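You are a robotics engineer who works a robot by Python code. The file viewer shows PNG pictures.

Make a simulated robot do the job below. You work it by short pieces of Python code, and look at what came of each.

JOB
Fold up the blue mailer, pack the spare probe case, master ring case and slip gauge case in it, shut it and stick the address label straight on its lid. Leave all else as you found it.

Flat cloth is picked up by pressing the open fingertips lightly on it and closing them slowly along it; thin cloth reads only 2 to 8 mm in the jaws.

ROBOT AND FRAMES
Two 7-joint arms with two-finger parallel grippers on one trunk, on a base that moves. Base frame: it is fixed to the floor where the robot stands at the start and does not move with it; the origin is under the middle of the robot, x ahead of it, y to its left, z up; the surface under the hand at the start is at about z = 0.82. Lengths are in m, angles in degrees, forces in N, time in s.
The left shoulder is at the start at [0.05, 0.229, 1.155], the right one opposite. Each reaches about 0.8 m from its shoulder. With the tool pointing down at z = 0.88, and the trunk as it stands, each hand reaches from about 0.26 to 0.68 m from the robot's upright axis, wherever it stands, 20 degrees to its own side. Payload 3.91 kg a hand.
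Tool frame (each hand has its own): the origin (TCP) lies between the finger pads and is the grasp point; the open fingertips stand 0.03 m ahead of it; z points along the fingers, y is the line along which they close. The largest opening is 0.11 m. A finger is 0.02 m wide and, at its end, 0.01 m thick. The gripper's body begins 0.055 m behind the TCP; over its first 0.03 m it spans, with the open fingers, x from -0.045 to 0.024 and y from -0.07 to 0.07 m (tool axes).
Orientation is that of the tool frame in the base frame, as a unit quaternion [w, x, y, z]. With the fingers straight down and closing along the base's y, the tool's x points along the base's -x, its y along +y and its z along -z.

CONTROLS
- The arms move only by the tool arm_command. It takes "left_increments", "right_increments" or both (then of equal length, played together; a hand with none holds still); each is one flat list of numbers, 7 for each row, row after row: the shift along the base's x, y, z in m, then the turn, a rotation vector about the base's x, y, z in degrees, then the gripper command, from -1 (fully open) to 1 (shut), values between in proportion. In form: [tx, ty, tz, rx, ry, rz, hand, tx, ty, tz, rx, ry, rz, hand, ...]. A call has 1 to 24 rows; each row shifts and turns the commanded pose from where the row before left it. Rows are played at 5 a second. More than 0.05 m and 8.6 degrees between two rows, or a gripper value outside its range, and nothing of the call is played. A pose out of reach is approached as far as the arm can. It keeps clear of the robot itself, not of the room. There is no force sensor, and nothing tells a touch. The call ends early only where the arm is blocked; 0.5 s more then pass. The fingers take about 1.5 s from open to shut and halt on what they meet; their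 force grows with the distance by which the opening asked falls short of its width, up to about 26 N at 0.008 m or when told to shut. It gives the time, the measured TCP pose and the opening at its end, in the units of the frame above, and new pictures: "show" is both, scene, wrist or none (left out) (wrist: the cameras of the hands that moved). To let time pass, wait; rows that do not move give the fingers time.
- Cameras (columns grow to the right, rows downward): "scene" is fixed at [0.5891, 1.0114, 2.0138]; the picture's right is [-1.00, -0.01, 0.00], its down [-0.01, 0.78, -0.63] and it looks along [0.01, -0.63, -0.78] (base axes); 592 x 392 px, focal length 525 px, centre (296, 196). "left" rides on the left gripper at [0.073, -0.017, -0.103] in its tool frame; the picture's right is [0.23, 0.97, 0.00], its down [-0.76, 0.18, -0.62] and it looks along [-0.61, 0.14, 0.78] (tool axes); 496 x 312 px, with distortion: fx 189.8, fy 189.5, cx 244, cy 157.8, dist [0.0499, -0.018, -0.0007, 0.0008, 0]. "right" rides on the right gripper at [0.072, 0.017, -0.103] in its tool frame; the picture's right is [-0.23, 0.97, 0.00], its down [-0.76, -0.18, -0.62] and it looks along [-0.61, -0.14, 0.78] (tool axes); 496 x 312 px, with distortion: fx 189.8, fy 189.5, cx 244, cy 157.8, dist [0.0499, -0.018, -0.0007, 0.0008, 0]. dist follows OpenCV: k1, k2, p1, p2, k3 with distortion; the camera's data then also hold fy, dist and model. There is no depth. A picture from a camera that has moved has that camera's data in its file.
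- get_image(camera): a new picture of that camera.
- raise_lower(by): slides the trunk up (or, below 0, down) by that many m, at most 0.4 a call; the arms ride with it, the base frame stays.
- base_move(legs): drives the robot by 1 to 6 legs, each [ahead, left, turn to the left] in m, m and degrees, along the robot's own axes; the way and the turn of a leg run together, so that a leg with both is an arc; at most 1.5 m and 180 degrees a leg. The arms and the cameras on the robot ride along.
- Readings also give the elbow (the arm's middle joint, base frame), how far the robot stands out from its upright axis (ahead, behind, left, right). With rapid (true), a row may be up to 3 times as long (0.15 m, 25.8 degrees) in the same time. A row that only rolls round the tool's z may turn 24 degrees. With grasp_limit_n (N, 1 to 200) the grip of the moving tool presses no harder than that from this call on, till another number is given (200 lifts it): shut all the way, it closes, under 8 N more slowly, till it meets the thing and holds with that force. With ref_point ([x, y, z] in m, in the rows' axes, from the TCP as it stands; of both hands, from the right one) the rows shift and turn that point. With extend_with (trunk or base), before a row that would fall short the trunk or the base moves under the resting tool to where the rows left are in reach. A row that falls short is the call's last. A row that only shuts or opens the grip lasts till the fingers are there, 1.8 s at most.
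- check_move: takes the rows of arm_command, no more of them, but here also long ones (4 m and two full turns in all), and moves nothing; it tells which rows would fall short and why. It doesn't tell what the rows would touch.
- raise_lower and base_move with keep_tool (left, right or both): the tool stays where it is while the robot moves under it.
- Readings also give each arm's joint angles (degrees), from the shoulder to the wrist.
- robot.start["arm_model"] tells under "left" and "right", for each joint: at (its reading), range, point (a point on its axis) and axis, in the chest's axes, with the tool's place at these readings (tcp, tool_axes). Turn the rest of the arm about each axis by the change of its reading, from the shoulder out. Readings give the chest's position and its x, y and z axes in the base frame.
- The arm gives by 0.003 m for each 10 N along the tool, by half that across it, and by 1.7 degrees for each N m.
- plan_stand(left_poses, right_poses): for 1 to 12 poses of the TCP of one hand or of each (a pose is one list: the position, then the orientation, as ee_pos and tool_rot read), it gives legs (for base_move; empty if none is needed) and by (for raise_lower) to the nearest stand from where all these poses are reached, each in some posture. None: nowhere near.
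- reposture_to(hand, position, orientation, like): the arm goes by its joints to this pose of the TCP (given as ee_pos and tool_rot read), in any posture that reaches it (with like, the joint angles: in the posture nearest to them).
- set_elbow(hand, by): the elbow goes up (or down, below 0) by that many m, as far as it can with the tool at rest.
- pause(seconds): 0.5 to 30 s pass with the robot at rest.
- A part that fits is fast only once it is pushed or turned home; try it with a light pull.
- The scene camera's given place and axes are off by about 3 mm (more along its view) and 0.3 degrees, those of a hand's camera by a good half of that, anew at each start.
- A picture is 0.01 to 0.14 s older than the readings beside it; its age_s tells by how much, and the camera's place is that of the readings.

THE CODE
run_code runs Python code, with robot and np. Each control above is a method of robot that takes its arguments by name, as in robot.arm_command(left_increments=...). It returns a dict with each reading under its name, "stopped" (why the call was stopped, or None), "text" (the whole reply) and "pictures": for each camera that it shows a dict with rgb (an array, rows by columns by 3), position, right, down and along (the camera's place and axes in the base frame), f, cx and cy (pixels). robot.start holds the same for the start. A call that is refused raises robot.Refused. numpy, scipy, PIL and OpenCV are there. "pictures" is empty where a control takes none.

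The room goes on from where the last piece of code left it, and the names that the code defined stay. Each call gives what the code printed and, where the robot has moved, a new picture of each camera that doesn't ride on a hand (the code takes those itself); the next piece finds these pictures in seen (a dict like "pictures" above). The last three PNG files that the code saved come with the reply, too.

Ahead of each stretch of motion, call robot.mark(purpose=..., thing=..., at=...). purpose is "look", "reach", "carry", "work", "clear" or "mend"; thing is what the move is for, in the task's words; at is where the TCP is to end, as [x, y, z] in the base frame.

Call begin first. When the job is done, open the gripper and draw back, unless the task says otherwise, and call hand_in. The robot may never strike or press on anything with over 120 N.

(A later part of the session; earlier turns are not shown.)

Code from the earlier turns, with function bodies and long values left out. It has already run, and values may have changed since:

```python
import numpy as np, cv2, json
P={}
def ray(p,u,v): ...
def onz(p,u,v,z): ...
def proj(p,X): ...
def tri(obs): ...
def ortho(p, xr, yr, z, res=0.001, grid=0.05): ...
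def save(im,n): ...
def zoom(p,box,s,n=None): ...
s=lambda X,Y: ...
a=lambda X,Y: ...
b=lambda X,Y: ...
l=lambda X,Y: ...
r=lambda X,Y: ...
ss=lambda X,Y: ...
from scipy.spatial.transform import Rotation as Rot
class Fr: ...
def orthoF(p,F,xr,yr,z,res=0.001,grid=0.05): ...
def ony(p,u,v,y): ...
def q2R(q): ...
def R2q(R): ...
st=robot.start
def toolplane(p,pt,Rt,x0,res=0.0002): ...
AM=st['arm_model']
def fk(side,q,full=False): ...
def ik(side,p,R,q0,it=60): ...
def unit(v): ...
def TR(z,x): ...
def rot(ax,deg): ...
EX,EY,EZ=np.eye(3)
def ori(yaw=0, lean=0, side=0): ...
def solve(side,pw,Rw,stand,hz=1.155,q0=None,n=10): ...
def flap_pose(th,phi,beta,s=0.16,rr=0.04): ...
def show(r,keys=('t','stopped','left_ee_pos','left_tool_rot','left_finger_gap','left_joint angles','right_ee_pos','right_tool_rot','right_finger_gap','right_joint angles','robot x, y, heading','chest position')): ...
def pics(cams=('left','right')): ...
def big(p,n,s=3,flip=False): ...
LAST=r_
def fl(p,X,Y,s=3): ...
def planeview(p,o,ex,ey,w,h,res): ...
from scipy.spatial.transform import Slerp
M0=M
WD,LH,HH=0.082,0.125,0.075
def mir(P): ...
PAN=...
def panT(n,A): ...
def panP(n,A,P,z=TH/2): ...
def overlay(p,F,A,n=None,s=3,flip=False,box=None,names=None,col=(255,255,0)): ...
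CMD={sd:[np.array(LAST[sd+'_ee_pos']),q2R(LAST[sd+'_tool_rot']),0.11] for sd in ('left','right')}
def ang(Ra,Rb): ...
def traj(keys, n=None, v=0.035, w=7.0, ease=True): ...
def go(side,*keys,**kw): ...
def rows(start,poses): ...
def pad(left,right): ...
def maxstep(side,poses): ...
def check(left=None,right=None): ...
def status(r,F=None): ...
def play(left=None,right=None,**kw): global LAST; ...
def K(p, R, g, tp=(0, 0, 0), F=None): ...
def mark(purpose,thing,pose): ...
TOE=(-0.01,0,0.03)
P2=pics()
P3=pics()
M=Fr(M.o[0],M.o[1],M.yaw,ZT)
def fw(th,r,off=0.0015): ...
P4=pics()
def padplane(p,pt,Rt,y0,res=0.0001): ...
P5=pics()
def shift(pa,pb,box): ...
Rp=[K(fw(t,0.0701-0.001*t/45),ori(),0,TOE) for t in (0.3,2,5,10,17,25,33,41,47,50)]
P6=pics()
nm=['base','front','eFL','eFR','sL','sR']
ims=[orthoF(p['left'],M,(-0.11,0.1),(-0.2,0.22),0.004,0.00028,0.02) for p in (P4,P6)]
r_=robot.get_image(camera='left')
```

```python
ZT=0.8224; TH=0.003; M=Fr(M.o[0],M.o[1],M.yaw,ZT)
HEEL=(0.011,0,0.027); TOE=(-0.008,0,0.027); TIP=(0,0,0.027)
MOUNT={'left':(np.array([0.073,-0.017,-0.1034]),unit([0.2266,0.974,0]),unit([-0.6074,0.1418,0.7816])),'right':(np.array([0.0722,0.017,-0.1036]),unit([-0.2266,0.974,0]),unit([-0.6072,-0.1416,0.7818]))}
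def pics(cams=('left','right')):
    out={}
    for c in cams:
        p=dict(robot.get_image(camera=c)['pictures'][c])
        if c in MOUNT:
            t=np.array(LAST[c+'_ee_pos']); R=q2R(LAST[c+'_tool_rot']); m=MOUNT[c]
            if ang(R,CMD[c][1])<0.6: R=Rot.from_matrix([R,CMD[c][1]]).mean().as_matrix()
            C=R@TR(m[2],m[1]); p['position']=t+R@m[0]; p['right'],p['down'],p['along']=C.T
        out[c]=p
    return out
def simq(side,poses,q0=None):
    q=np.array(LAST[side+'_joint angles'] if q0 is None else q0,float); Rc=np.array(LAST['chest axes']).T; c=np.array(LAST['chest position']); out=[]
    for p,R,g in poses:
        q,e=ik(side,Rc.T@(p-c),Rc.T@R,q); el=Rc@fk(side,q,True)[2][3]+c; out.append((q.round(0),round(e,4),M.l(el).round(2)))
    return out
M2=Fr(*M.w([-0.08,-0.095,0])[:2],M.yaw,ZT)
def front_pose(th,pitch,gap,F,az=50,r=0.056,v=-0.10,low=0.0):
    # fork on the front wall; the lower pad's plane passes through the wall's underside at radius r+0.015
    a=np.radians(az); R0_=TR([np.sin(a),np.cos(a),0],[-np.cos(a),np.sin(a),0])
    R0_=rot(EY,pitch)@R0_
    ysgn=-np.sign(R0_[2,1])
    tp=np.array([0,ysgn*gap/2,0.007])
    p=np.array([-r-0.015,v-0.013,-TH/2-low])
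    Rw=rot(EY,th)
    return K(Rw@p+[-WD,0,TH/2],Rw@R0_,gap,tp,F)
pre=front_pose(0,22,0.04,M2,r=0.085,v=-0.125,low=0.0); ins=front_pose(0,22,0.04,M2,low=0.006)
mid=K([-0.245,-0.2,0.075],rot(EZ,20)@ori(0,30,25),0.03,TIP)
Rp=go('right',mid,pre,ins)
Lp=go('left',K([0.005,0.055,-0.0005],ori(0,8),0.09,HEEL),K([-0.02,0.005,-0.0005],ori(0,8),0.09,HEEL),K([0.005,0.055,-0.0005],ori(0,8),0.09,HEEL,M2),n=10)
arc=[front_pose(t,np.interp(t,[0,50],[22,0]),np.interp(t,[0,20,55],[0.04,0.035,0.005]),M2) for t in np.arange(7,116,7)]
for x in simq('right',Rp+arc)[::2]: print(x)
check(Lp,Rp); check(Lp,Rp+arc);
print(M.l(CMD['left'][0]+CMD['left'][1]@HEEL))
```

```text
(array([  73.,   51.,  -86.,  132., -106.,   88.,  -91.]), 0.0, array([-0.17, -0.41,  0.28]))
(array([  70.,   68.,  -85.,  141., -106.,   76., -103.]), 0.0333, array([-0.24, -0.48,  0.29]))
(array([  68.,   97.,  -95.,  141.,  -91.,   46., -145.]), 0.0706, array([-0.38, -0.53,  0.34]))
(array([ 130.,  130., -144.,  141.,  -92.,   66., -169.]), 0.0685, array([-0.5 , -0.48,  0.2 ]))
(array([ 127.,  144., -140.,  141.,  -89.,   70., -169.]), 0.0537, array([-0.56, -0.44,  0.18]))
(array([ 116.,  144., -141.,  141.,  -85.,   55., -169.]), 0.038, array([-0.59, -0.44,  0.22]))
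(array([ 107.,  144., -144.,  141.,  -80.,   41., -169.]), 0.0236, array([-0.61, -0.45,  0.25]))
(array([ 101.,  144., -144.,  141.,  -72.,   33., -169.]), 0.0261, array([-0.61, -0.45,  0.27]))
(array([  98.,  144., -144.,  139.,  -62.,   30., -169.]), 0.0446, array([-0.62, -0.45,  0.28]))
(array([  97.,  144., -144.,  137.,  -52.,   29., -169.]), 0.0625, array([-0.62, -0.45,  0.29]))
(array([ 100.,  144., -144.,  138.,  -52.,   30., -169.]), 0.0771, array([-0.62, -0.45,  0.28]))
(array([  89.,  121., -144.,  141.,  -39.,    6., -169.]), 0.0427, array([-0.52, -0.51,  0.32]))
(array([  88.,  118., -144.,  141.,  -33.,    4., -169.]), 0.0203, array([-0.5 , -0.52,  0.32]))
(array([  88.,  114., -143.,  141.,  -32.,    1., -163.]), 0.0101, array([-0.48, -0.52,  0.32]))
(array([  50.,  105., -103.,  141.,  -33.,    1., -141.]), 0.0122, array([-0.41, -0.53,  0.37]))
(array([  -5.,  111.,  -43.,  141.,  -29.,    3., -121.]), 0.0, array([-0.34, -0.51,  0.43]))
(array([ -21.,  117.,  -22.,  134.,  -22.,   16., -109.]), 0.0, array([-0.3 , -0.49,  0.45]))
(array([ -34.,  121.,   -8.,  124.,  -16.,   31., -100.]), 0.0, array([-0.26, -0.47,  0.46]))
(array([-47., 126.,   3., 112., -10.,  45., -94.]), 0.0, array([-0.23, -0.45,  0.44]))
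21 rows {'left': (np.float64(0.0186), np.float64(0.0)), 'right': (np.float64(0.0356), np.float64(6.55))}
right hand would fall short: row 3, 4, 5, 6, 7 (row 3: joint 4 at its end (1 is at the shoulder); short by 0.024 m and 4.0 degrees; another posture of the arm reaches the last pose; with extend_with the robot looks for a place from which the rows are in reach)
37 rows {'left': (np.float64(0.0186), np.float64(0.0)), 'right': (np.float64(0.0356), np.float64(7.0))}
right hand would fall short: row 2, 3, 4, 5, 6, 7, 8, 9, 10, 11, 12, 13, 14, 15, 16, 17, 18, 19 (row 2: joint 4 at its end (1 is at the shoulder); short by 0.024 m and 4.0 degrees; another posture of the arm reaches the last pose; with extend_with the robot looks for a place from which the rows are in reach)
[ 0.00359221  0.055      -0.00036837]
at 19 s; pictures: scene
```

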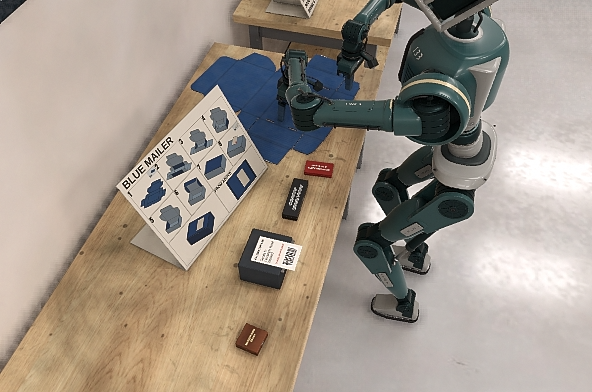

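```python
def allsol(side,pose,n=40,seed=0):
    Rc=np.array(LAST['chest axes']).T; c=np.array(LAST['chest position']); lim=np.array(AM[side]['range'],float); rs=np.random.RandomState(seed); S=[]
    for k in range(n):
        q,e=ik(side,Rc.T@(pose[0]-c),Rc.T@pose[1],lim[:,0]+rs.rand(7)*(lim[:,1]-lim[:,0]),80)
        if e<5e-4: S.append(np.r_[q,M.l(Rc@fk(side,q,True)[2][3]+c)*100])
    S=np.array(S)
    return S[np.argsort(S[:,-1])].round(0).astype(int) if len(S) else S
def front_pose(th,pitch,gap,F,az=50,r=0.056,v=-0.10,low=0.0,cam=1):
    a=np.radians(az); R0_=TR([np.sin(a),np.cos(a),0],[-cam*np.cos(a),cam*np.sin(a),0])
    R0_=rot(EY,pitch)@R0_
    ysgn=-np.sign(R0_[2,1])
    tp=np.array([0,ysgn*gap/2,0.007])
    p=np.array([-r-0.015,v-0.013,-TH/2-low])
    Rw=rot(EY,th)
    return K(Rw@p+[-WD,0,TH/2],Rw@R0_,gap,tp,F)
for th,pi in ((0,22),(50,0),(115,0)):
    print(th); print(allsol('right',front_pose(th,pi,0.04,M2,az=40),25))
```

```text
0
[[ -30  -20   50  127  -92   95 -161  -56  -15    7]
 [ -31  -20   50  127   88  -94   19  -56  -16    7]
 [ -31  -19   50  127   88  -94   19  -56  -16    7]
 [ -31  -19   49  127  -92   94 -161  -57  -16    7]
 [ -32  -18   48  127   89  -93   19  -57  -16    7]
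 [ -44   -6   37  127   97  -76   18  -61  -23   10]
 [ -44   -6   37  127  -83   75 -162  -61  -23   10]
 [ -47   -2   34  127  100  -71   17  -62  -25   11]
 [ -48    1   32  127  -79   67 -164  -63  -27   12]
 [ -56   15   25  127  -68   52 -169  -63  -34   15]
 [ -56   15   25  127  -68   51 -169  -63  -34   15]
 [ -62   29   19  127  127  -38    0  -61  -41   19]
 [  63   90 -144  127   64   47   79  -36  -53   31]
 [ 144   90  136  127   64   47   79  -36  -53   32]
 [ 165   90  114  127   64   47   79  -36  -53   32]
 [ -31   90  -49  127 -116  -47 -101  -36  -53   32]
 [ -35   90  -45  127 -116  -47 -101  -36  -53   32]
 [ 136   90  143  127   64   47   79  -36  -53   32]
 [ -53   90  -28  127 -116  -47 -101  -36  -53   32]]
50
[[ -16  -11   49  138 -107  112 -115  -49  -19    4]
 [ -16  -11   49  138   73 -112   65  -49  -19    4]
 [ -19   -8   47  138   75 -108   66  -50  -21    4]
 [ -19   -8   47  138 -105  107 -114  -50  -21    4]
 [ -22   -5   45  138   77 -104   67  -51  -22    4]
 [ -27    0   42  138 -100   97 -111  -53  -25    5]
 [ -41   18   34  138   87  -74   71  -57  -35   10]
 [ -46   25   32  138  -90   65 -109  -57  -39   13]
 [ -47   27   32  138  -89   63 -109  -57  -40   14]
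 [ -48   28   32  138  -88   61 -109  -57  -40   14]
 [ -52   34   31  138   95  -53   71  -57  -43   17]
 [ 104  120 -144  138  -64   23 -122  -50  -51   28]
 [  73  108 -123  138  -13   12 -169  -44  -53   35]
 [  73  108 -123  138  -13   12 -169  -44  -53   35]
 [  73  108 -123  138  -13   12 -169  -44  -53   35]
 [  95    2  139  138  -73 -112  -67  -10  -20   35]
 [  96    2  140  138  107  112  113  -10  -20   35]
 [  96    3  140  138  -74 -111  -67  -10  -20   35]
 [  60  106 -113  138   11   12  169  -42  -53   36]
 [ 103   12  144  138  101   99  110  -11  -25   39]
 [ 164   70  131  138   70   28  116  -33  -51   42]
 [ 164   70  131  138   70   28  116  -33  -51   42]
 [ -32  117  -38  138 -103  -37  -70  -28  -49   44]
 [ -43  125  -33  138  -97  -47  -72  -24  -46   45]]
115
[[   4   33   11  104  -87  112  -47  -35  -38    8]
 [   4   33   11  104  -87  111  -47  -35  -39    8]
 [   3   38    8  104  -84  107  -48  -35  -40    9]
 [   3   41    5  104  -81  103  -48  -35  -42   10]
 [   2   43    4  104  100 -101  131  -35  -43   11]
 [   2   43    3  104  101 -101  131  -35  -43   11]
 [   9   66  -21  104  -61   79  -57  -33  -49   21]
 [  13   70  -28  104  -58   75  -59  -32  -50   23]
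 [  92  -15  123  104  -93 -112   22  -12  -11   33]
 [ 101   75 -134  104  -30   57  -79  -27  -50   34]
 [  93  -14  124  104  -94 -110   22  -12  -11   34]
 [ 101   75 -135  104  150  -57  101  -27  -50   34]
 [  95  -13  127  104  -96 -108   22  -12  -12   35]
 [ 108   73 -144  104  -25   56  -82  -26  -49   35]
 [  99  -10  131  104  -99 -103   23  -11  -14   37]
 [ 103   -6  136  104   77   97 -156  -11  -16   39]
 [ -56  135   -2  104 -161  -54   61  -19  -41   44]]
at 19 s; pictures: none, as the robot has not moved
```

```python
DW=unit([0.36,0.6,-0.71])
def ramp_ori(d=DW):
    n=unit([-d[2],0,d[0]])   # ramp normal: up and toward +u
    return TR(d,-n)
def front_push(th,F,v=-0.105,R=None):
    R=ramp_ori() if R is None else R
    n=-R[:,0]; dn=np.array([n[2],0,-n[0]]); lam=np.degrees(np.arcsin(n[2]))
    t=np.radians(th); rad=np.array([-np.cos(t),0,np.sin(t)]); out=np.array([-np.sin(t),0,-np.cos(t)])
    h=np.array([-WD,v,TH/2]); edge=h+HH*rad+TH/2*out
    dl=np.interp(th,[0,45,90-lam],[0.024,0.02,0.018])
    toe=edge+dl*dn if th<90-lam else h+(HH-0.018)*rad+TH/2*out
    return K(toe,R,0,TOE,F)
Rr=ramp_ori()
Rp=go('right',K([-0.185,-0.155,0.055],Slerp([0,1],Rot.from_matrix([ori(),Rr]))(0.55).as_matrix(),0,TOE),K([-0.16,-0.105,0.012],Rr,0,TOE,M2),K([-0.158,-0.105,-0.02],Rr,0,TOE,M2),n=14)
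hp=M.l(CMD['left'][0]+CMD['left'][1]@HEEL); print(hp)
Lp=go('left',K(hp+[-0.001,-0.004,0.002],ori(0,8),0.09,HEEL),K(hp+[-0.03,-0.055,0.002],ori(0,8),0.09,HEEL),K(hp+[0,0,0.002],ori(0,8),0.09,HEEL,M2),n=14)
arc=[front_push(t,M2) for t in np.arange(0,116,11.5)]
for x in simq('right',Rp+arc)[::2]: print(x)
check(Lp,Rp); check(Lp,Rp+arc);
```

```text
[ 0.00359221  0.055      -0.00036837]
(array([  74.,   49.,  -86.,  130., -105.,   89.,  -91.]), 0.0, array([-0.17, -0.41,  0.27]))
(array([  71.,   59.,  -86.,  139., -111.,   81.,  -93.]), 0.0, array([-0.21, -0.45,  0.28]))
(array([  67.,   70.,  -86.,  141., -112.,   70., -103.]), 0.0223, array([-0.25, -0.48,  0.29]))
(array([  64.,   84.,  -90.,  141., -108.,   50., -121.]), 0.0442, array([-0.32, -0.52,  0.31]))
(array([  56.,  100., -101.,  141., -103.,   22., -148.]), 0.0475, array([-0.39, -0.53,  0.35]))
(array([  60.,  106., -122.,  141., -118.,    4., -150.]), 0.0228, array([-0.43, -0.53,  0.36]))
(array([  80.,  106., -144.,  141., -161.,    9., -113.]), 0.0007, array([-0.44, -0.53,  0.33]))
(array([  82.,  103., -144.,  139., -161.,    9., -110.]), 0.0031, array([-0.42, -0.53,  0.33]))
(array([  63.,  104., -123.,  141., -150.,    6., -118.]), 0.0087, array([-0.42, -0.53,  0.35]))
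(array([  30.,  105.,  -86.,  141., -133.,    1., -126.]), 0.0172, array([-0.39, -0.53,  0.39]))
(array([   9.,  108.,  -61.,  141., -128.,   -1., -123.]), 0.0154, array([-0.37, -0.52,  0.41]))
(array([   8.,  107.,  -54.,  141., -125.,    3., -121.]), 0.0061, array([-0.36, -0.52,  0.41]))
(array([   5.,  105.,  -48.,  139., -122.,    7., -123.]), 0.0001, array([-0.35, -0.52,  0.4 ]))
14 rows {'left': (np.float64(0.0108), np.float64(0.0)), 'right': (np.float64(0.0232), np.float64(4.23))}
right hand would fall short: row 5, 6, 7, 8, 9, 10, 11 (row 5: joint 4 at its end (1 is at the shoulder); short by 0.013 m and 3.0 degrees; another posture of the arm reaches the last pose; with extend_with the robot looks for a place from which the rows are in reach)
25 rows {'left': (np.float64(0.0108), np.float64(0.0)), 'right': (np.float64(0.0232), np.float64(4.23))}
right hand would fall short: row 5, 6, 7, 8, 9, 10, 11 (row 5: joint 4 at its end (1 is at the shoulder); short by 0.013 m and 3.0 degrees; another posture of the arm reaches the last pose; with extend_with the robot looks for a place from which the rows are in reach)
at 19 s; pictures: scene
```

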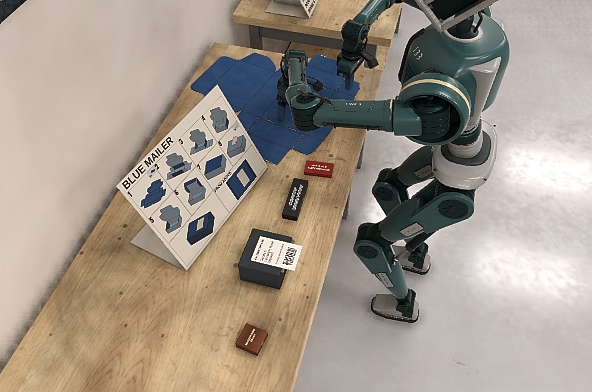

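```python
def simq(side,poses,q0=None,dz=0):
    q=np.array(LAST[side+'_joint angles'] if q0 is None else q0,float); Rc=np.array(LAST['chest axes']).T; c=np.array(LAST['chest position'])+[0,0,dz]; out=[]
    for p,R,g in poses:
        q,e=ik(side,Rc.T@(p-c),Rc.T@R,q); el=Rc@fk(side,q,True)[2][3]+c; out.append((q.round(0),round(e,4),M.l(el).round(2)))
    return out
def lid_pose(th,phi,gap,F,beta=35,s=0.172,rr=0.05,pitch=0,low=0):
    Rf=rot(EX,-phi); b=np.radians(beta)
    R=rot(EX,-pitch)@TR([np.sin(b),np.cos(b),0],EX)
    p=Rf@np.array([0,-rr,-TH/2-low])+[s,-0.1145,0]
    Rl=rot(EY,-th)
    return K(Rl@p+[WD,0,TH/2],Rl@Rf@R,gap,(0,gap/2,0.012),F)
for d in ([0.36,0.6,-0.71],[0.38,0.45,-0.81]):
    Rr=ramp_ori(unit(d))
    Rp=go('right',K([-0.185,-0.165,0.05],Slerp([0,1],Rot.from_matrix([ori(),Rr]))(0.5).as_matrix(),0,TOE),K([-0.16,-0.105,0.008],Rr,0,TOE,M2),K([-0.158,-0.105,-0.02],Rr,0,TOE,M2),n=14)
    arc=[front_push(t,M2,R=Rr) for t in np.arange(0,116,11.5)]
    fl0=lid_pose(0,0,0.04,M2,pitch=18)
    tr=traj([arc[-1],K([0.05,-0.27,0.12],ori(-90,0,50),0.03,TIP,M2),fl0],n=12)
    lid=[lid_pose(t,15,0.003,M2) for t in np.arange(0,116,11.5)]
    print(d)
    for x in simq('right',Rp+arc+tr+lid,dz=0.07)[::3]: print(x)
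```

```text
[0.36, 0.6, -0.71]
(array([  66.,   48.,  -92.,  125., -116.,   82.,  -93.]), 0.0001, array([-0.18, -0.4 ,  0.31]))
(array([  60.,   66.,  -94.,  138., -129.,   67.,  -96.]), 0.0, array([-0.25, -0.47,  0.33]))
(array([  51.,   83.,  -98.,  141., -142.,   42., -103.]), 0.0111, array([-0.32, -0.52,  0.37]))
(array([  81.,   97., -144.,  139., -161.,   17., -105.]), 0.0121, array([-0.39, -0.53,  0.39]))
(array([  77.,   93., -144.,  129., -161.,    2., -107.]), 0.0352, array([-0.37, -0.53,  0.39]))
(array([ -59.,   74.,   -6.,  129., -161.,    8., -117.]), 0.0, array([-0.43, -0.52,  0.34]))
(array([ -63.,   57.,   14.,  135., -114.,   28., -167.]), 0.0, array([-0.5 , -0.5 ,  0.31]))
(array([ -57.,   61.,   16.,  135., -111.,   31., -162.]), 0.0, array([-0.48, -0.51,  0.31]))
(array([ -47.,   66.,    9.,  130., -108.,   31., -160.]), 0.0, array([-0.44, -0.51,  0.31]))
(array([ -50.,   77.,   31.,  108.,  -65.,   55., -144.]), 0.0, array([-0.4 , -0.53,  0.35]))
(array([ -61.,  107.,   20.,   74.,  -12.,   70., -122.]), 0.0001, array([-0.27, -0.5 ,  0.43]))
(array([ -63.,  127.,   -5.,   73.,   58.,   60., -107.]), 0.1104, array([-0.2 , -0.44,  0.47]))
(array([-63., 131.,   1.,  80.,  91.,  41., -89.]), 0.1943, array([-0.18, -0.42,  0.48]))
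(array([ -63.,  131.,    1.,   82.,   92.,   57., -108.]), 0.1577, array([-0.19, -0.42,  0.48]))
(array([ -63.,  123.,    1.,   86.,   81.,   78., -138.]), 0.1302, array([-0.21, -0.45,  0.46]))
(array([ -63.,  114.,    1.,   89.,   62.,   91., -165.]), 0.1223, array([-0.25, -0.48,  0.44]))
[0.38, 0.45, -0.81]
(array([  66.,   48.,  -92.,  125., -115.,   82.,  -92.]), 0.0001, array([-0.17, -0.4 ,  0.31]))
(array([  62.,   63.,  -94.,  137., -128.,   71.,  -94.]), 0.0, array([-0.23, -0.46,  0.33]))
(array([  53.,   78.,  -97.,  141., -141.,   53.,  -99.]), 0.0172, array([-0.3 , -0.51,  0.35]))
(array([ -59.,   73.,   -2.,  141., -161.,   34., -112.]), 0.011, array([-0.43, -0.52,  0.34]))
(array([ -58.,   58.,   -3.,  135., -156.,   29., -132.]), 0.0, array([-0.5, -0.5,  0.3]))
(array([ -57.,   60.,   -2.,  136., -154.,   30., -131.]), 0.0, array([-0.49, -0.5 ,  0.3 ]))
(array([ -61.,   66.,    8.,  141., -148.,   34., -128.]), 0.0017, array([-0.46, -0.52,  0.33]))
(array([ -56.,   71.,   11.,  141., -140.,   37., -127.]), 0.0, array([-0.43, -0.52,  0.33]))
(array([ -40.,   77.,   -1.,  136., -136.,   35., -124.]), 0.0001, array([-0.39, -0.52,  0.34]))
(array([ -54.,   81.,   34.,  110.,  -71.,   55., -135.]), 0.0, array([-0.38, -0.53,  0.37]))
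(array([ -63.,  106.,   23.,   74.,  -13.,   70., -120.]), 0.0001, array([-0.28, -0.5 ,  0.43]))
(array([-63., 118.,   8.,  74.,  42.,  52., -99.]), 0.107, array([-0.23, -0.47,  0.45]))
(array([-63., 144., -12.,  75., 104.,  56., -93.]), 0.2395, array([-0.15, -0.37,  0.5 ]))
(array([ -63.,  140.,  -12.,   78.,  103.,   72., -112.]), 0.205, array([-0.16, -0.39,  0.49]))
(array([ -63.,  135.,  -12.,   83.,   94.,   92., -143.]), 0.1602, array([-0.18, -0.41,  0.48]))
(array([ -63.,  127.,  -13.,   87.,   75.,  105., -169.]), 0.1363, array([-0.2 , -0.44,  0.47]))
at 19 s; pictures: none, as the robot has not moved
```

```python
def lid_pose(th,phi,gap,F,beta=35,s=0.17,rr=0.05,pitch=0,low=0,back=0,ctr=0):
    Rf=rot(EX,-phi); b=np.radians(beta)
    R=rot(EX,-pitch)@TR([np.sin(b),np.cos(b),0],EX)
    p=Rf@(np.array([0,-rr,-TH/2*(1-ctr)-low])-back*R[:,2])+[s,-0.1145,0]
    Rl=rot(EY,-th)
    return K(Rl@p+[WD,0,TH/2],Rl@Rf@R,gap,(0,gap/2*(1-ctr),0.012),F)
pre=lid_pose(0,0,0.045,M2,pitch=20,low=0.016,back=0.045)
print('pre TCP',M.l(pre[0]).round(3),ang(CMD['right'][1],pre[1]))
Rp=go('right',K([-0.10,-0.2,0.07],ori(-45,5,12),0.02,TIP),K([0.02,-0.29,0.05],ori(-115,18,38),0.04,TIP),pre,w=7.8,v=0.04)
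n=len(Rp)
Lp=go('left',K(hp+[-0.001,-0.004,0.002],ori(0,9),0.09,HEEL),K(hp+[-0.03,-0.055,0.002],ori(0,20),0.09,HEEL),K(hp+[0,0,0.002],ori(0,33),0.09,HEEL,M2),n=n)
ins=[lid_pose(0,0,0.045,M2,pitch=20,low=0.012),lid_pose(0,18,0.0035,M2)]
lid=[lid_pose(t,np.interp(t,[0,100],[18,0]),0.0035,M2,beta=np.interp(t,[0,100],[35,-10])) for t in np.arange(0,116,11.5)]
for x in simq('right',Rp+ins+lid)[::3]: print(x)
print([M.l(p[0]+p[1]@[0.09,0.017,-0.11]).round(3) for p in Rp[::3]])
print(simq('left',Lp)[-1])
check(Lp,Rp); check(Lp,Rp+ins+lid);
```

```text
pre TCP [ 0.139 -0.296  0.021] 160.13617466609801
(array([  74.,   49.,  -86.,  128., -103.,   89.,  -89.]), 0.0, array([-0.17, -0.41,  0.28]))
(array([  72.,   64.,  -81.,  131., -101.,   82.,  -81.]), 0.0, array([-0.22, -0.47,  0.29]))
(array([ 69.,  76., -79., 129., -98.,  73., -73.]), 0.0, array([-0.28, -0.5 ,  0.31]))
(array([ 67.,  83., -78., 120., -87.,  63., -71.]), 0.0, array([-0.31, -0.51,  0.32]))
(array([ 64.,  85., -79., 110., -75.,  55., -67.]), 0.0, array([-0.32, -0.52,  0.32]))
(array([ 62.,  84., -80., 101., -64.,  47., -61.]), 0.0, array([-0.32, -0.52,  0.31]))
(array([ 59.,  81., -80.,  92., -50.,  44., -56.]), 0.0, array([-0.3 , -0.51,  0.3 ]))
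(array([ 56.,  75., -79.,  79., -32.,  46., -54.]), 0.0, array([-0.28, -0.5 ,  0.28]))
(array([ 52.,  68., -77.,  68., -17.,  48., -48.]), 0.0, array([-0.26, -0.48,  0.26]))
(array([ 49.,  60., -75.,  58.,  -6.,  47., -39.]), 0.0, array([-0.24, -0.46,  0.23]))
(array([ 51.,  51., -75.,  50.,  -4.,  44., -35.]), 0.0001, array([-0.21, -0.42,  0.21]))
(array([ 50.,  52., -69.,  48.,  -1.,  54., -43.]), 0.0001, array([-0.21, -0.42,  0.21]))
(array([ 49.,  56., -62.,  53.,  -3.,  73., -68.]), 0.0, array([-0.23, -0.44,  0.22]))
(array([ 45.,  70., -58.,  73.,  -9.,  77., -95.]), 0.0, array([-0.27, -0.49,  0.26]))
(array([  30.,   90.,  -58.,   98.,   -2.,   66., -141.]), 0.0, array([-0.34, -0.52,  0.32]))
[array([-0.225, -0.084,  0.193]), array([-0.2  , -0.12 ,  0.206]), array([-0.163, -0.154,  0.215]), array([-0.107, -0.2  ,  0.225]), array([-0.046, -0.25 ,  0.226]), array([ 0.007, -0.299,  0.218]), array([ 0.051, -0.345,  0.202]), array([ 0.094, -0.39 ,  0.169]), array([ 0.126, -0.423,  0.124]), array([ 0.146, -0.436,  0.071])]
(array([  77.,   -1., -106.,   99.,   41.,  -82.,  101.]), 0.0, array([-0.18,  0.25,  0.26]))
30 rows {'left': (np.float64(0.0051), np.float64(0.9)), 'right': (np.float64(0.02), np.float64(7.51))}
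every row is in reach
43 rows {'left': (np.float64(0.0051), np.float64(0.9)), 'right': (np.float64(0.044), np.float64(12.57))}
every row is in reach
at 19 s; pictures: scene
```

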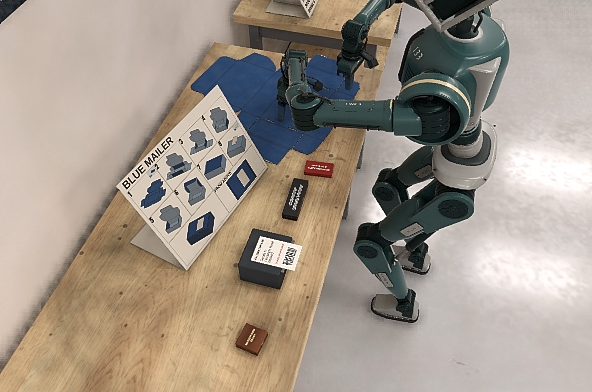

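```python
from scipy.spatial import cKDTree
from matplotlib.path import Path as MP
```

```text
Traceback (most recent call last):
  File "code26", line 3, in <module>
    from matplotlib.path import Path as MP
ModuleNotFoundError: No module named 'matplotlib'
at 19 s; pictures: none, as the robot has not moved
```

```python
from scipy.spatial import cKDTree
def boxpts(lo,hi,s=0.006):
    ax=[np.linspace(a,b,max(2,int(np.ceil((b-a)/s))+1)) for a,b in zip(lo,hi)]
    G=np.stack(np.meshgrid(*ax,indexing='ij'),-1).reshape(-1,3)
    return G[(np.isclose(G,lo)|np.isclose(G,hi)).any(1)]
def sph(c,r,n=300):
    i=np.arange(n)+.5; ph=np.arccos(1-2*i/n); t=np.pi*(1+5**.5)*i
    return np.array(c)+r*np.stack([np.cos(t)*np.sin(ph),np.sin(t)*np.sin(ph),np.cos(ph)],1)
def hand(side,gap):
    h=gap/2; cy=0.017 if side=='right' else -0.017
    f=np.vstack([boxpts([-0.009,h,0],[0.011,h+0.01,0.027],0.004),boxpts([-0.011,h,-0.043],[0.013,h+0.014,0],0.005),boxpts([-0.013,h,-0.055],[0.013,h+0.017,-0.043],0.005)])
    return {'f+':f,'f-':f*[1,-1,1],'body':np.vstack([boxpts([-0.024,-0.065,-0.11],[0.024,0.065,-0.055]),boxpts([-0.045,-0.04,-0.11],[-0.024,0.04,-0.065])]),
      'cam':np.vstack([sph([0.083,cy,-0.113],0.021,100),boxpts([0.03,cy-0.005,-0.13],[0.08,cy+0.005,-0.115])]),'wrist':np.vstack([sph([0,0,-0.19],0.058),sph([0,0,-0.135],0.045)])}
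def polydist(Q,poly):
    A=np.array(poly); B=np.roll(A,-1,0); E=B-A
    t=np.clip(((Q[:,None]-A)*E).sum(-1)/(E*E).sum(-1),0,1); d=np.linalg.norm(Q[:,None]-A-t[...,None]*E,axis=-1).min(1)
    c=((A[:,1]>Q[:,None,1])!=(B[:,1]>Q[:,None,1]))&(Q[:,None,0]<E[:,0]*(Q[:,None,1]-A[:,1])/(E[:,1]+1e-12)+A[:,0])
    return np.where(c.sum(1)%2==1,0,d)
TAB=M0.w([[-0.1795,-0.3085,0],[0.45,-0.17,0],[0.13,1.2,0],[-0.53,1.2,0]])[:,:2]
TAB2=M0.w([[-0.2,-0.53,0],[0.55,-0.35,0],[0.7,-1.2,0],[0,-1.3,0]])[:,:2]
OBJ={'board':M0.w(np.array([[-0.063+0.148*a,v,0.26*a] for a in np.linspace(0,1,40) for v in np.linspace(0.305,0.73,50)]))}
def clear(side,poses,F,As,thr=0.008,other=None,skip=()):
    res={}
    for i,(p,R,g) in enumerate(poses):
        A=As[i] if isinstance(As,list) else As; Fi=F[i] if isinstance(F,list) else F
        if other is not None:
            o=other[min(i,len(other)-1)]; osd='left' if side=='right' else 'right'
            T_=cKDTree(np.vstack(list(hand(osd,o[2]).values()))@o[1].T+o[0])
        for part,X in hand(side,g).items():
            W=X@R.T+p; Lc=Fi.l(W); ds={}
            for n in PAN:
                Rn,tn=panT(n,A); Q=(Lc-tn)@Rn; m=abs(Q[:,2]-TH/2)<thr+0.004
                if m.any(): ds[n]=np.hypot(polydist(Q[m,:2],PAN[n][3]),Q[m,2]-TH/2).min()-TH/2
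            for n,tb in (('table',TAB),('table2',TAB2)):
                m=W[:,2]<ZT+thr
                if m.any(): ds[n]=np.hypot(polydist(W[m,:2],tb),np.maximum(W[m,2]-ZT,0)).min()
            for n,O in OBJ.items(): ds[n]=cKDTree(O).query(W,distance_upper_bound=0.05)[0].min()-0.006
            if other is not None: ds['OTHER']=T_.query(W,distance_upper_bound=0.05)[0].min()-0.008
            for n,d in ds.items():
                if d<thr and n not in skip: res.setdefault((part,n),[]).append((i,round(d*1000)))
    for k,v in res.items(): print('  ',side,k,'rows',v[0][0],'-',v[-1][0],'min',min(v,key=lambda x:x[1]))
    if not res: print('  ',side,'clear')
Rm=Slerp([0,1],Rot.from_matrix([CMD['right'][1],pre[1]]))
c0=M.l(CMD['right'][0])
Rp=go('right',(M.w([-0.06,-0.22,0.088]),Rm(0.35).as_matrix(),0.02),(M.w([0.07,-0.30,0.07]),Rm(0.72).as_matrix(),0.04),(M.w([0.125,-0.305,0.04]),Rm(0.92).as_matrix(),0.045),pre,w=8,v=0.04)
n=len(Rp)
Lp=go('left',K(hp+[-0.001,-0.004,0.002],ori(0,9),0.09,HEEL),K(hp+[-0.03,-0.055,0.002],ori(0,20),0.09,HEEL),K(hp+[0,0,0.002],ori(0,33),0.09,HEEL,M2),n=n)
Fs=[Fr(*(p+R@HEEL-M.d(hp))[:2],M.yaw,ZT) for p,R,g in Lp]
clear('right',Rp,Fs,{},0.015,Lp)
for x in simq('right',Rp+ins+lid)[::4]: print(x)
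check(Lp,Rp); check(Lp,Rp+ins+lid);
As=[{},{'fR':18}]+[{'back':t,'fR':np.interp(t,[0,100],[18,0])} for t in np.arange(0,116,11.5)]
clear('right',ins+lid,M2,As,0.012,Lp[-1:]); clear('left',[Lp[-1]]*len(As),M2,As,0.03,skip=('base','table'))
```

```text
right ('f+', 'fR') rows 21 - 22 min (21, 11)
(array([  75.,   48.,  -87.,  128., -105.,   91.,  -94.]), 0.0, array([-0.16, -0.4 ,  0.28]))
(array([  78.,   61.,  -92.,  135., -123.,   87., -121.]), 0.0, array([-0.21, -0.45,  0.3 ]))
(array([  76.,   78.,  -98.,  136., -145.,   67., -150.]), 0.0, array([-0.28, -0.5 ,  0.31]))
(array([  99.,   84., -128.,  121., -161.,   32., -169.]), 0.0039, array([-0.31, -0.52,  0.33]))
(array([ 109.,   68., -144.,   94., -161.,   -2., -169.]), 0.0692, array([-0.24, -0.48,  0.36]))
(array([ 103.,   48., -144.,   61., -161.,  -39., -169.]), 0.1535, array([-0.16, -0.41,  0.37]))
(array([  71.,   28., -131.,    5., -161.,  -70., -169.]), 0.1351, array([-0.13, -0.31,  0.23]))
(array([  78.,   33., -120.,    5., -161.,  -91., -169.]), 0.2337, array([-0.13, -0.33,  0.27]))
(array([  80.,   37.,  -96.,    5., -161., -112., -169.]), 0.377, array([-0.13, -0.35,  0.29]))
23 rows {'left': (np.float64(0.0067), np.float64(1.2)), 'right': (np.float64(0.0217), np.float64(7.54))}
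right hand would fall short: row 14, 15, 16, 17, 18, 19, 20, 21, 22, 23 (row 14: joint 5, 7 at its end (1 is at the shoulder); short by 0.008 m and 3.0 degrees; another posture of the arm reaches the last pose; with extend_with the robot looks for a place from which the rows are in reach)
36 rows {'left': (np.float64(0.0067), np.float64(1.2)), 'right': (np.float64(0.044), np.float64(12.57))}
right hand would fall short: row 10, 11, 12, 13, 14, 15, 16, 17, 18, 19, 20, 21, 22, 23, 24 (row 10: joint 5, 7 at its end (1 is at the shoulder); short by 0.027 m and 11.0 degrees; another posture of the arm reaches the last pose; with extend_with the robot looks for a place from which the rows are in reach)
   right ('f+', 'fR') rows 0 - 12 min (1, 0)
   right ('f+', 'table') rows 0 - 2 min (0, 10)
   right ('f-', 'fR') rows 1 - 12 min (1, 0)
   left ('f+', 'sL') rows 0 - 12 min (0, 14)
   left ('body', 'lid') rows 12 - 12 min (12, 27)
at 19 s; pictures: scene
```

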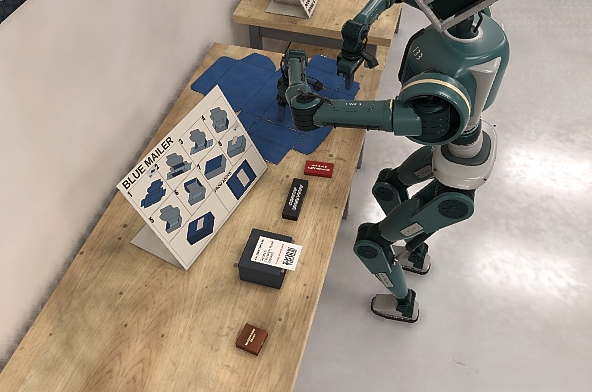

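```python
def longway(Ra,Rb):
    rv=Rot.from_matrix(Rb@Ra.T).as_rotvec(); a=np.linalg.norm(rv); rv=rv/a*(a-2*np.pi)
    return lambda t: Rot.from_rotvec(rv*t).as_matrix()@Ra
Rm=longway(CMD['right'][1],pre[1])
for t in (0.25,0.5,0.75): print((M.R.T@Rm(t)).round(2).T)
RpA=go('right',(M.w([-0.07,-0.21,0.085]),Rm(0.3).as_matrix() if False else Rm(0.3),0.02),(M.w([0.04,-0.29,0.075]),Rm(0.6),0.04),(M.w([0.12,-0.31,0.04]),Rm(0.9),0.045),n=24)
RpB=traj([RpA[-1],pre],n=4)
n=24
Lp=go('left',K(hp+[-0.001,-0.004,0.002],ori(0,9),0.09,HEEL),K(hp+[-0.03,-0.055,0.002],ori(0,20),0.09,HEEL),K(hp+[0,0,0.002],ori(0,33),0.09,HEEL,M2),n=n)
Fs=[Fr(*(p+R@HEEL-M.d(hp))[:2],M.yaw,ZT) for p,R,g in Lp]
clear('right',RpA+RpB,Fs+[M2]*4,{},0.02,Lp)
for x in simq('right',RpA+RpB+ins+lid)[::4]: print(x)
check(Lp,RpA); check(Lp,RpA+RpB+ins+lid);
```

```text
[[-0.67  0.56  0.5 ]
 [ 0.66  0.75  0.03]
 [-0.35  0.35 -0.87]]
[[ 0.1   0.62  0.78]
 [ 0.94  0.19 -0.27]
 [-0.31  0.76 -0.57]]
[[ 0.75  0.14  0.65]
 [ 0.66 -0.29 -0.7 ]
 [ 0.09  0.95 -0.31]]
   right ('f+', 'fR') rows 25 - 27 min (26, 11)
(array([  74.,   48.,  -85.,  126., -101.,   89.,  -91.]), 0.0, array([-0.17, -0.4 ,  0.27]))
(array([ 70.,  61., -79., 112., -81.,  84., -94.]), 0.0, array([-0.21, -0.45,  0.28]))
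(array([ 66.,  67., -77.,  94., -61.,  85., -94.]), 0.0, array([-0.24, -0.47,  0.28]))
(array([ 63.,  62., -76.,  67., -43.,  90., -88.]), 0.0, array([-0.22, -0.46,  0.26]))
(array([ 59.,  56., -74.,  46., -29.,  90., -74.]), 0.0, array([-0.21, -0.44,  0.24]))
(array([ 53.,  55., -71.,  41., -17.,  77., -55.]), 0.0, array([-0.21, -0.43,  0.22]))
(array([ 49.,  56., -70.,  48., -10.,  61., -43.]), 0.0, array([-0.23, -0.44,  0.22]))
(array([ 50.,  51., -71.,  50.,  -7.,  44., -33.]), 0.0001, array([-0.21, -0.42,  0.2 ]))
(array([ 48.,  52., -63.,  48.,  -4.,  61., -50.]), 0.0, array([-0.22, -0.43,  0.2 ]))
(array([ 44.,  64., -55.,  65.,  -9.,  78., -84.]), 0.0, array([-0.26, -0.47,  0.23]))
(array([  26.,   90.,  -53.,   98.,   -2.,   66., -141.]), 0.0, array([-0.34, -0.52,  0.32]))
24 rows {'left': (np.float64(0.0064), np.float64(1.15)), 'right': (np.float64(0.0204), np.float64(8.08))}
every row is in reach
41 rows {'left': (np.float64(0.0064), np.float64(1.15)), 'right': (np.float64(0.044), np.float64(12.57))}
every row is in reach
at 19 s; pictures: scene
```

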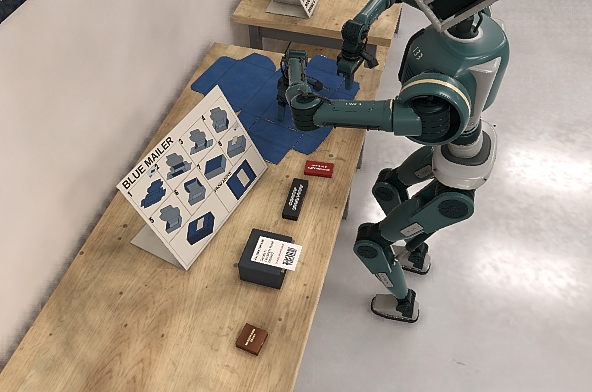

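```python
mark('carry','blue mailer',Lp[-1])
play(Lp,RpA)
P7=pics(('left','right','scene'))
overlay(P7['left'],M2,{},'a.png',flip=True);overlay(P7['right'],M2,{},'b.png');overlay(P7['scene'],M2,{},'c.png',s=6,box=(180,0,430,200));
```

```text
left M [-0.0814 -0.0397  0.0312] meas-cmd mm [0.5 0.3 0.9] fk-cmd [-0.2  2.1  3.6] rot [ 0.2 -0.   0.5] gap 0.0898 q [79.6, -1.7, -106.7, 99.2, 43.4, -81.1, 102.2]
right M [ 0.12   -0.3096  0.0406] meas-cmd mm [-0.   0.4  0.6] fk-cmd [-0.1  1.6  2.8] rot [ 0.1  0.2 -0.2] gap 0.0449 q [51.3, 56.6, -72.3, 46.9, -10.0, 64.7, -45.2]
t 23.9 chest [0.1538, -0.144, 1.1522] stopped None
at 24 s; pictures: scene, a.png, b.png, c.png
```

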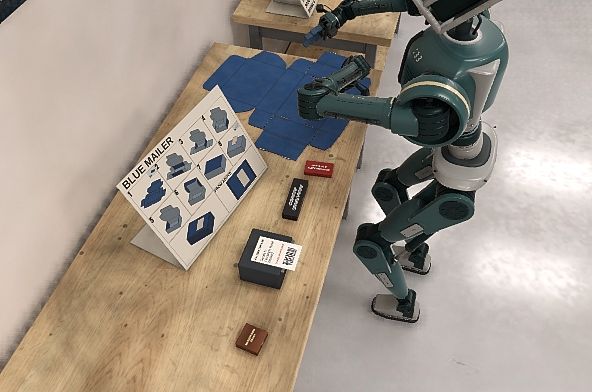

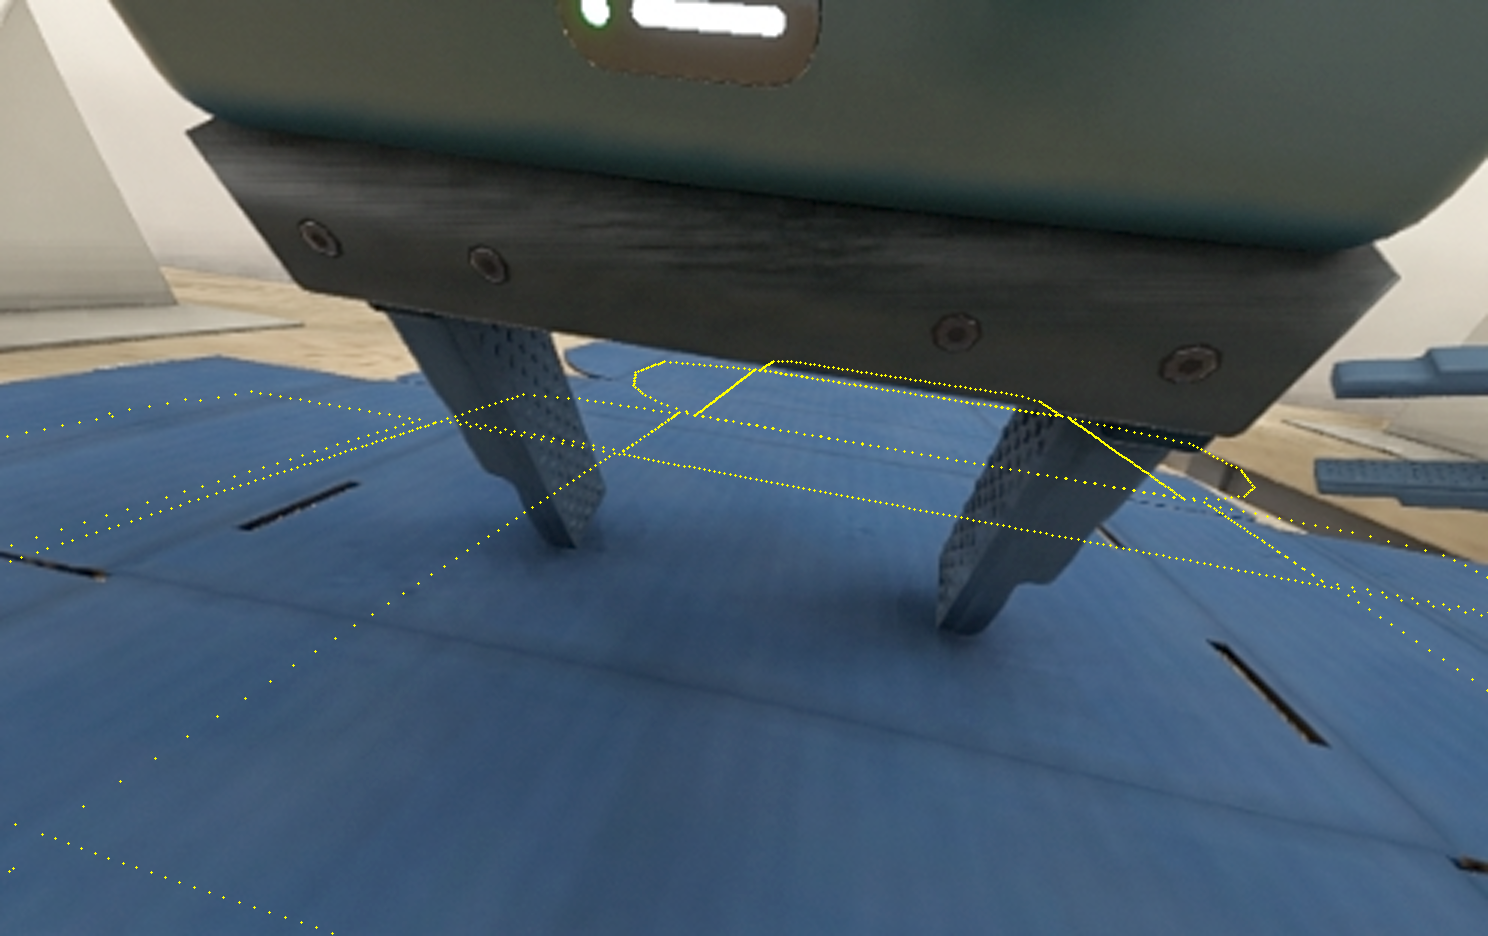

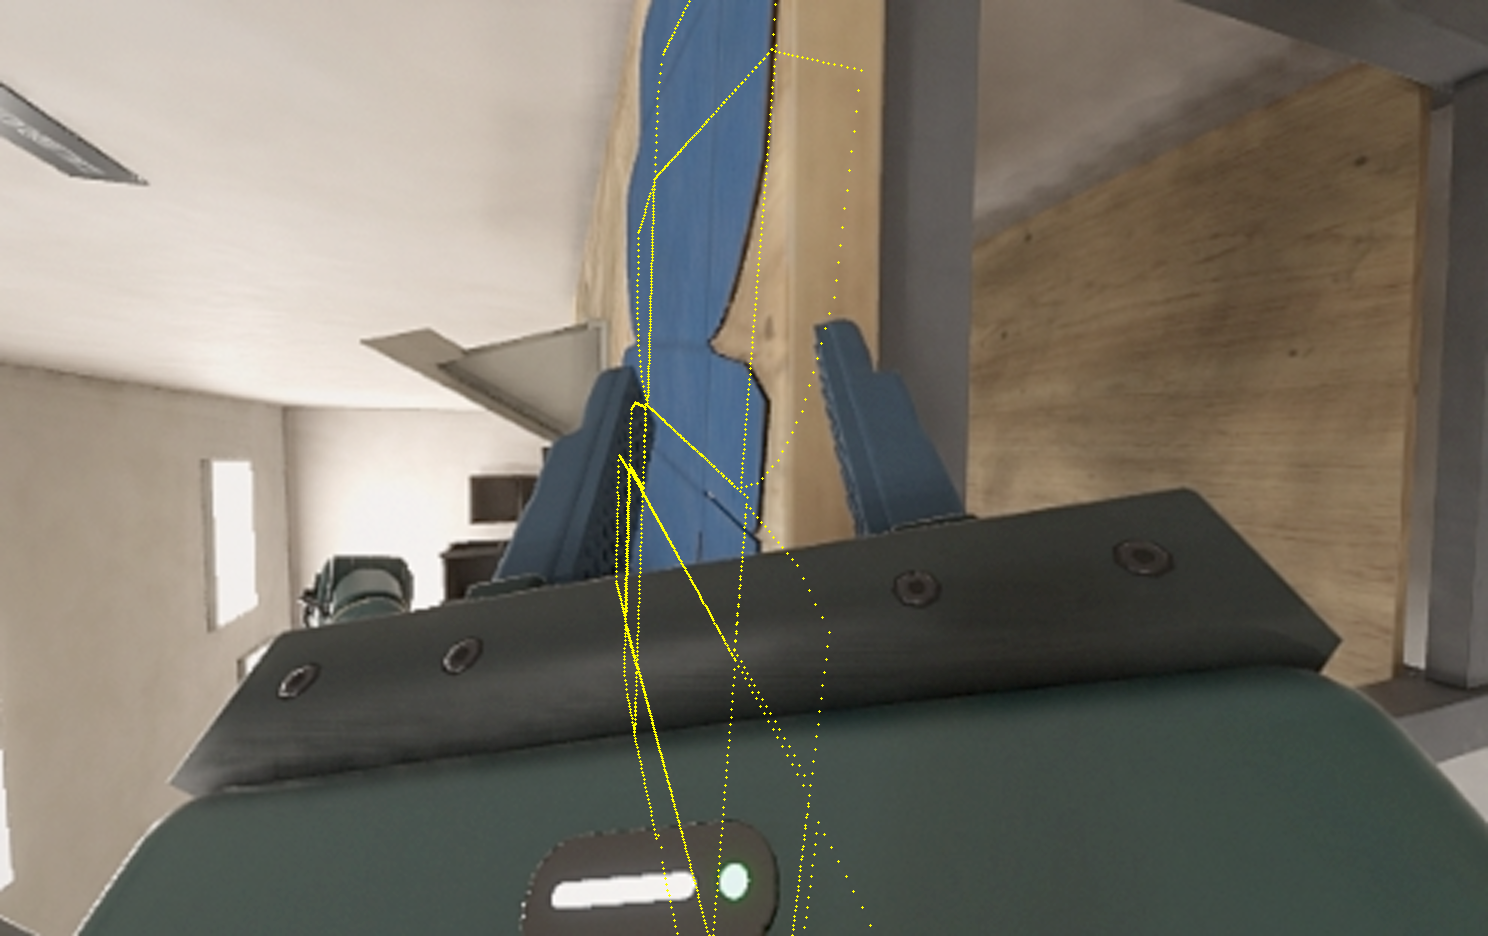

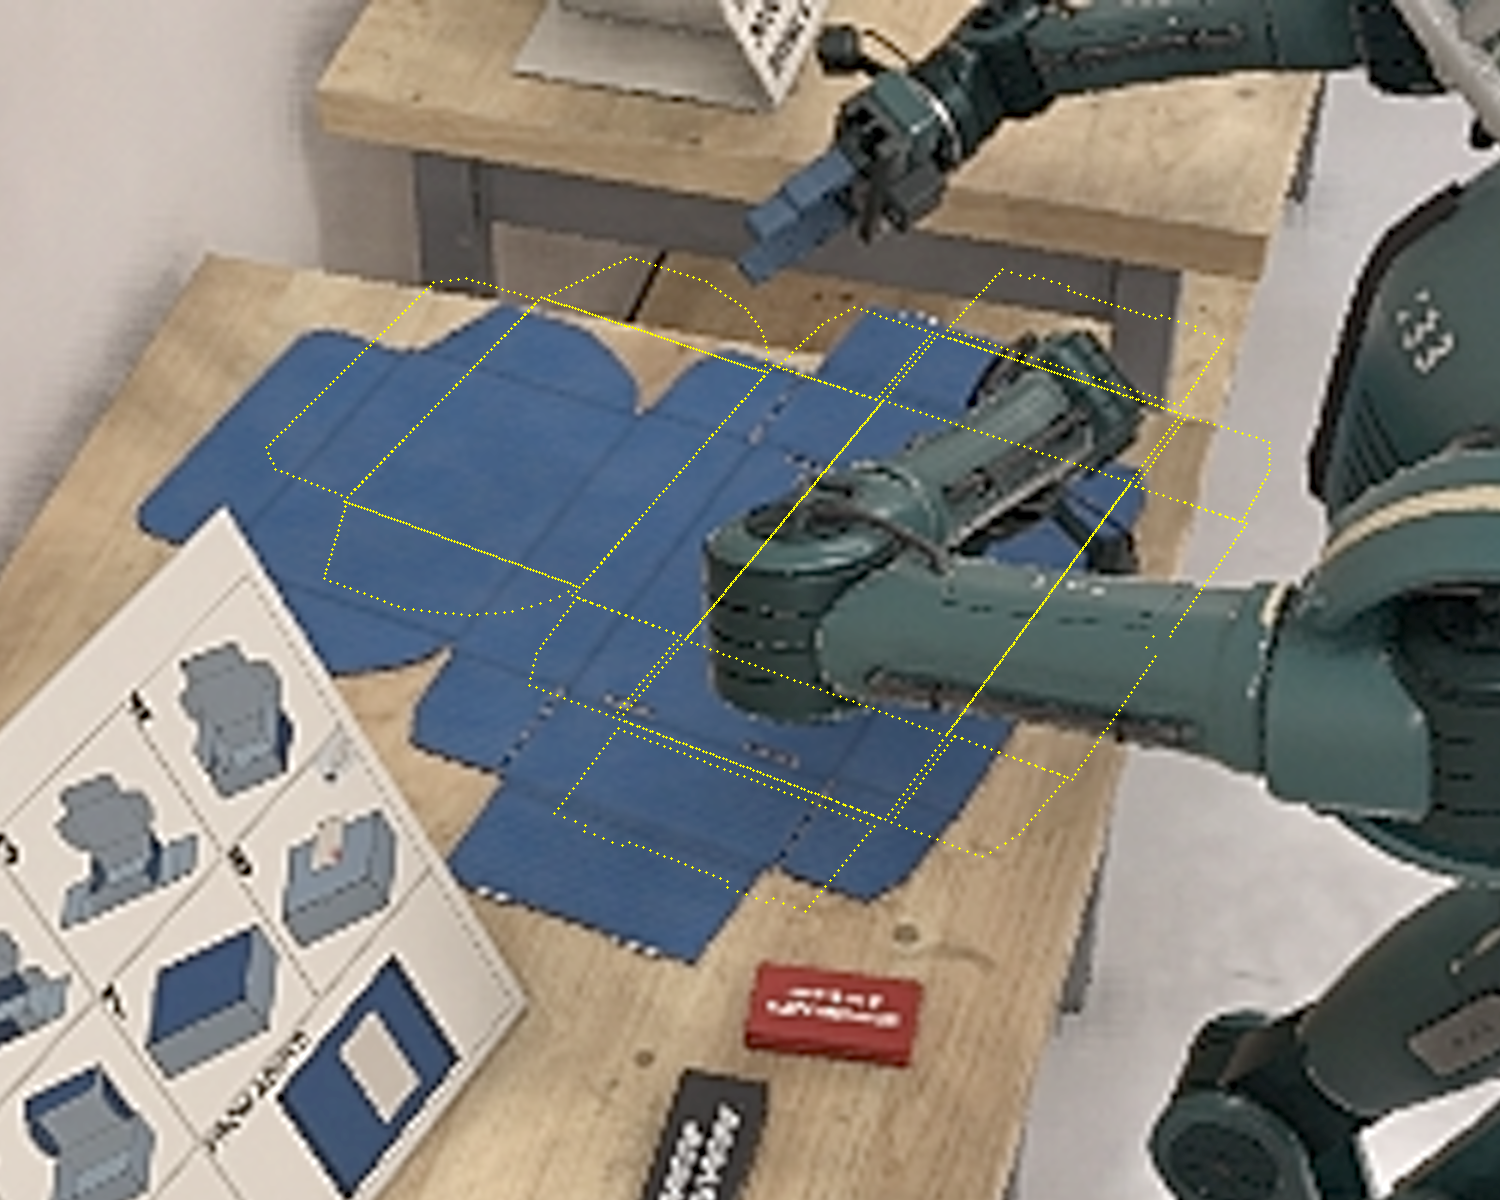

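```python
from scipy.optimize import least_squares
def fit(obs,F,A,free=(),pose=True,verbose=True):
    # obs: (pic,u,v,panel,(flat u,v)[,zside])
    def mk(x):
        Fx=Fr(F.o[0]+x[0]/100,F.o[1]+x[1]/100,F.yaw+x[2],ZT) if pose else F
        Ax=dict(A); Ax.update({k:A.get(k,0)+x[3+i] for i,k in enumerate(free)}); return Fx,Ax
    def res(x):
        Fx,Ax=mk(x); out=[]
        for o in obs:
            X=Fx.w(panP(o[3],Ax,o[4],o[5] if len(o)>5 else TH/2))[0]; c,d=ray(*o[:3]); e=X-c; e=e-d*(e@d)
            out+=list(e*1000*(1 if 'dist' in o[0] else 0.3))
        return np.r_[out,x*1e-3]
    s_=least_squares(res,np.zeros(3+len(free))); Fx,Ax=mk(s_.x)
    if verbose: print('in M:',M.l(Fx.o).round(4),'dyaw',round(Fx.yaw-M.yaw,2),{k:round(Ax[k],1) for k in free},'res mm',np.linalg.norm(s_.fun[:3*len(obs)].reshape(-1,3),axis=1).round(1))
    return Fx,Ax
def px(p,X,Y,s=3,box=(0,0)): return (p,box[0]+(X+.5)/s-.5,box[1]+(Y+.5)/s-.5)
L=P7['left']; S=P7['scene']
obs=[(*fl(L,243,527),'base',(-0.061,0.12),TH),(*fl(L,357,484),'base',(-0.028,0.12),TH),(*fl(L,1322,744),'base',(-0.061,-0.12),TH),(*fl(L,1213,643),'base',(-0.028,-0.12),TH),(*fl(L,217,357),'iL',(0.076,0.281),TH),(*px(P7['right'],712,344),'lid',(0.158,-0.118))]
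Mx,_=fit(obs,M,{})
print([M.l(p+R@HEEL).round(3)[:2]-M.l(Lp[-1][0]+Lp[-1][1]@HEEL)[:2].round(3) for p,R,g in Lp[10:20]])
overlay(P7['left'],Mx,{},'a.png',flip=True);overlay(P7['right'],Mx,{},'b.png');overlay(P7['scene'],Mx,{},'c.png',s=6,box=(180,0,430,200));
```

```text
in M: [-0.0296 -0.0368  0.    ] dyaw 2.76 {} res mm [0.5 1.4 1.4 2.2 1.6 2. ]
[array([0.052, 0.042]), array([0.048, 0.039]), array([0.044, 0.035]), array([0.04 , 0.031]), array([0.036, 0.027]), array([0.032, 0.024]), array([0.027, 0.02 ]), array([0.023, 0.016]), array([0.019, 0.013]), array([0.014, 0.009])]
at 24 s; pictures: a.png, b.png, c.png
```

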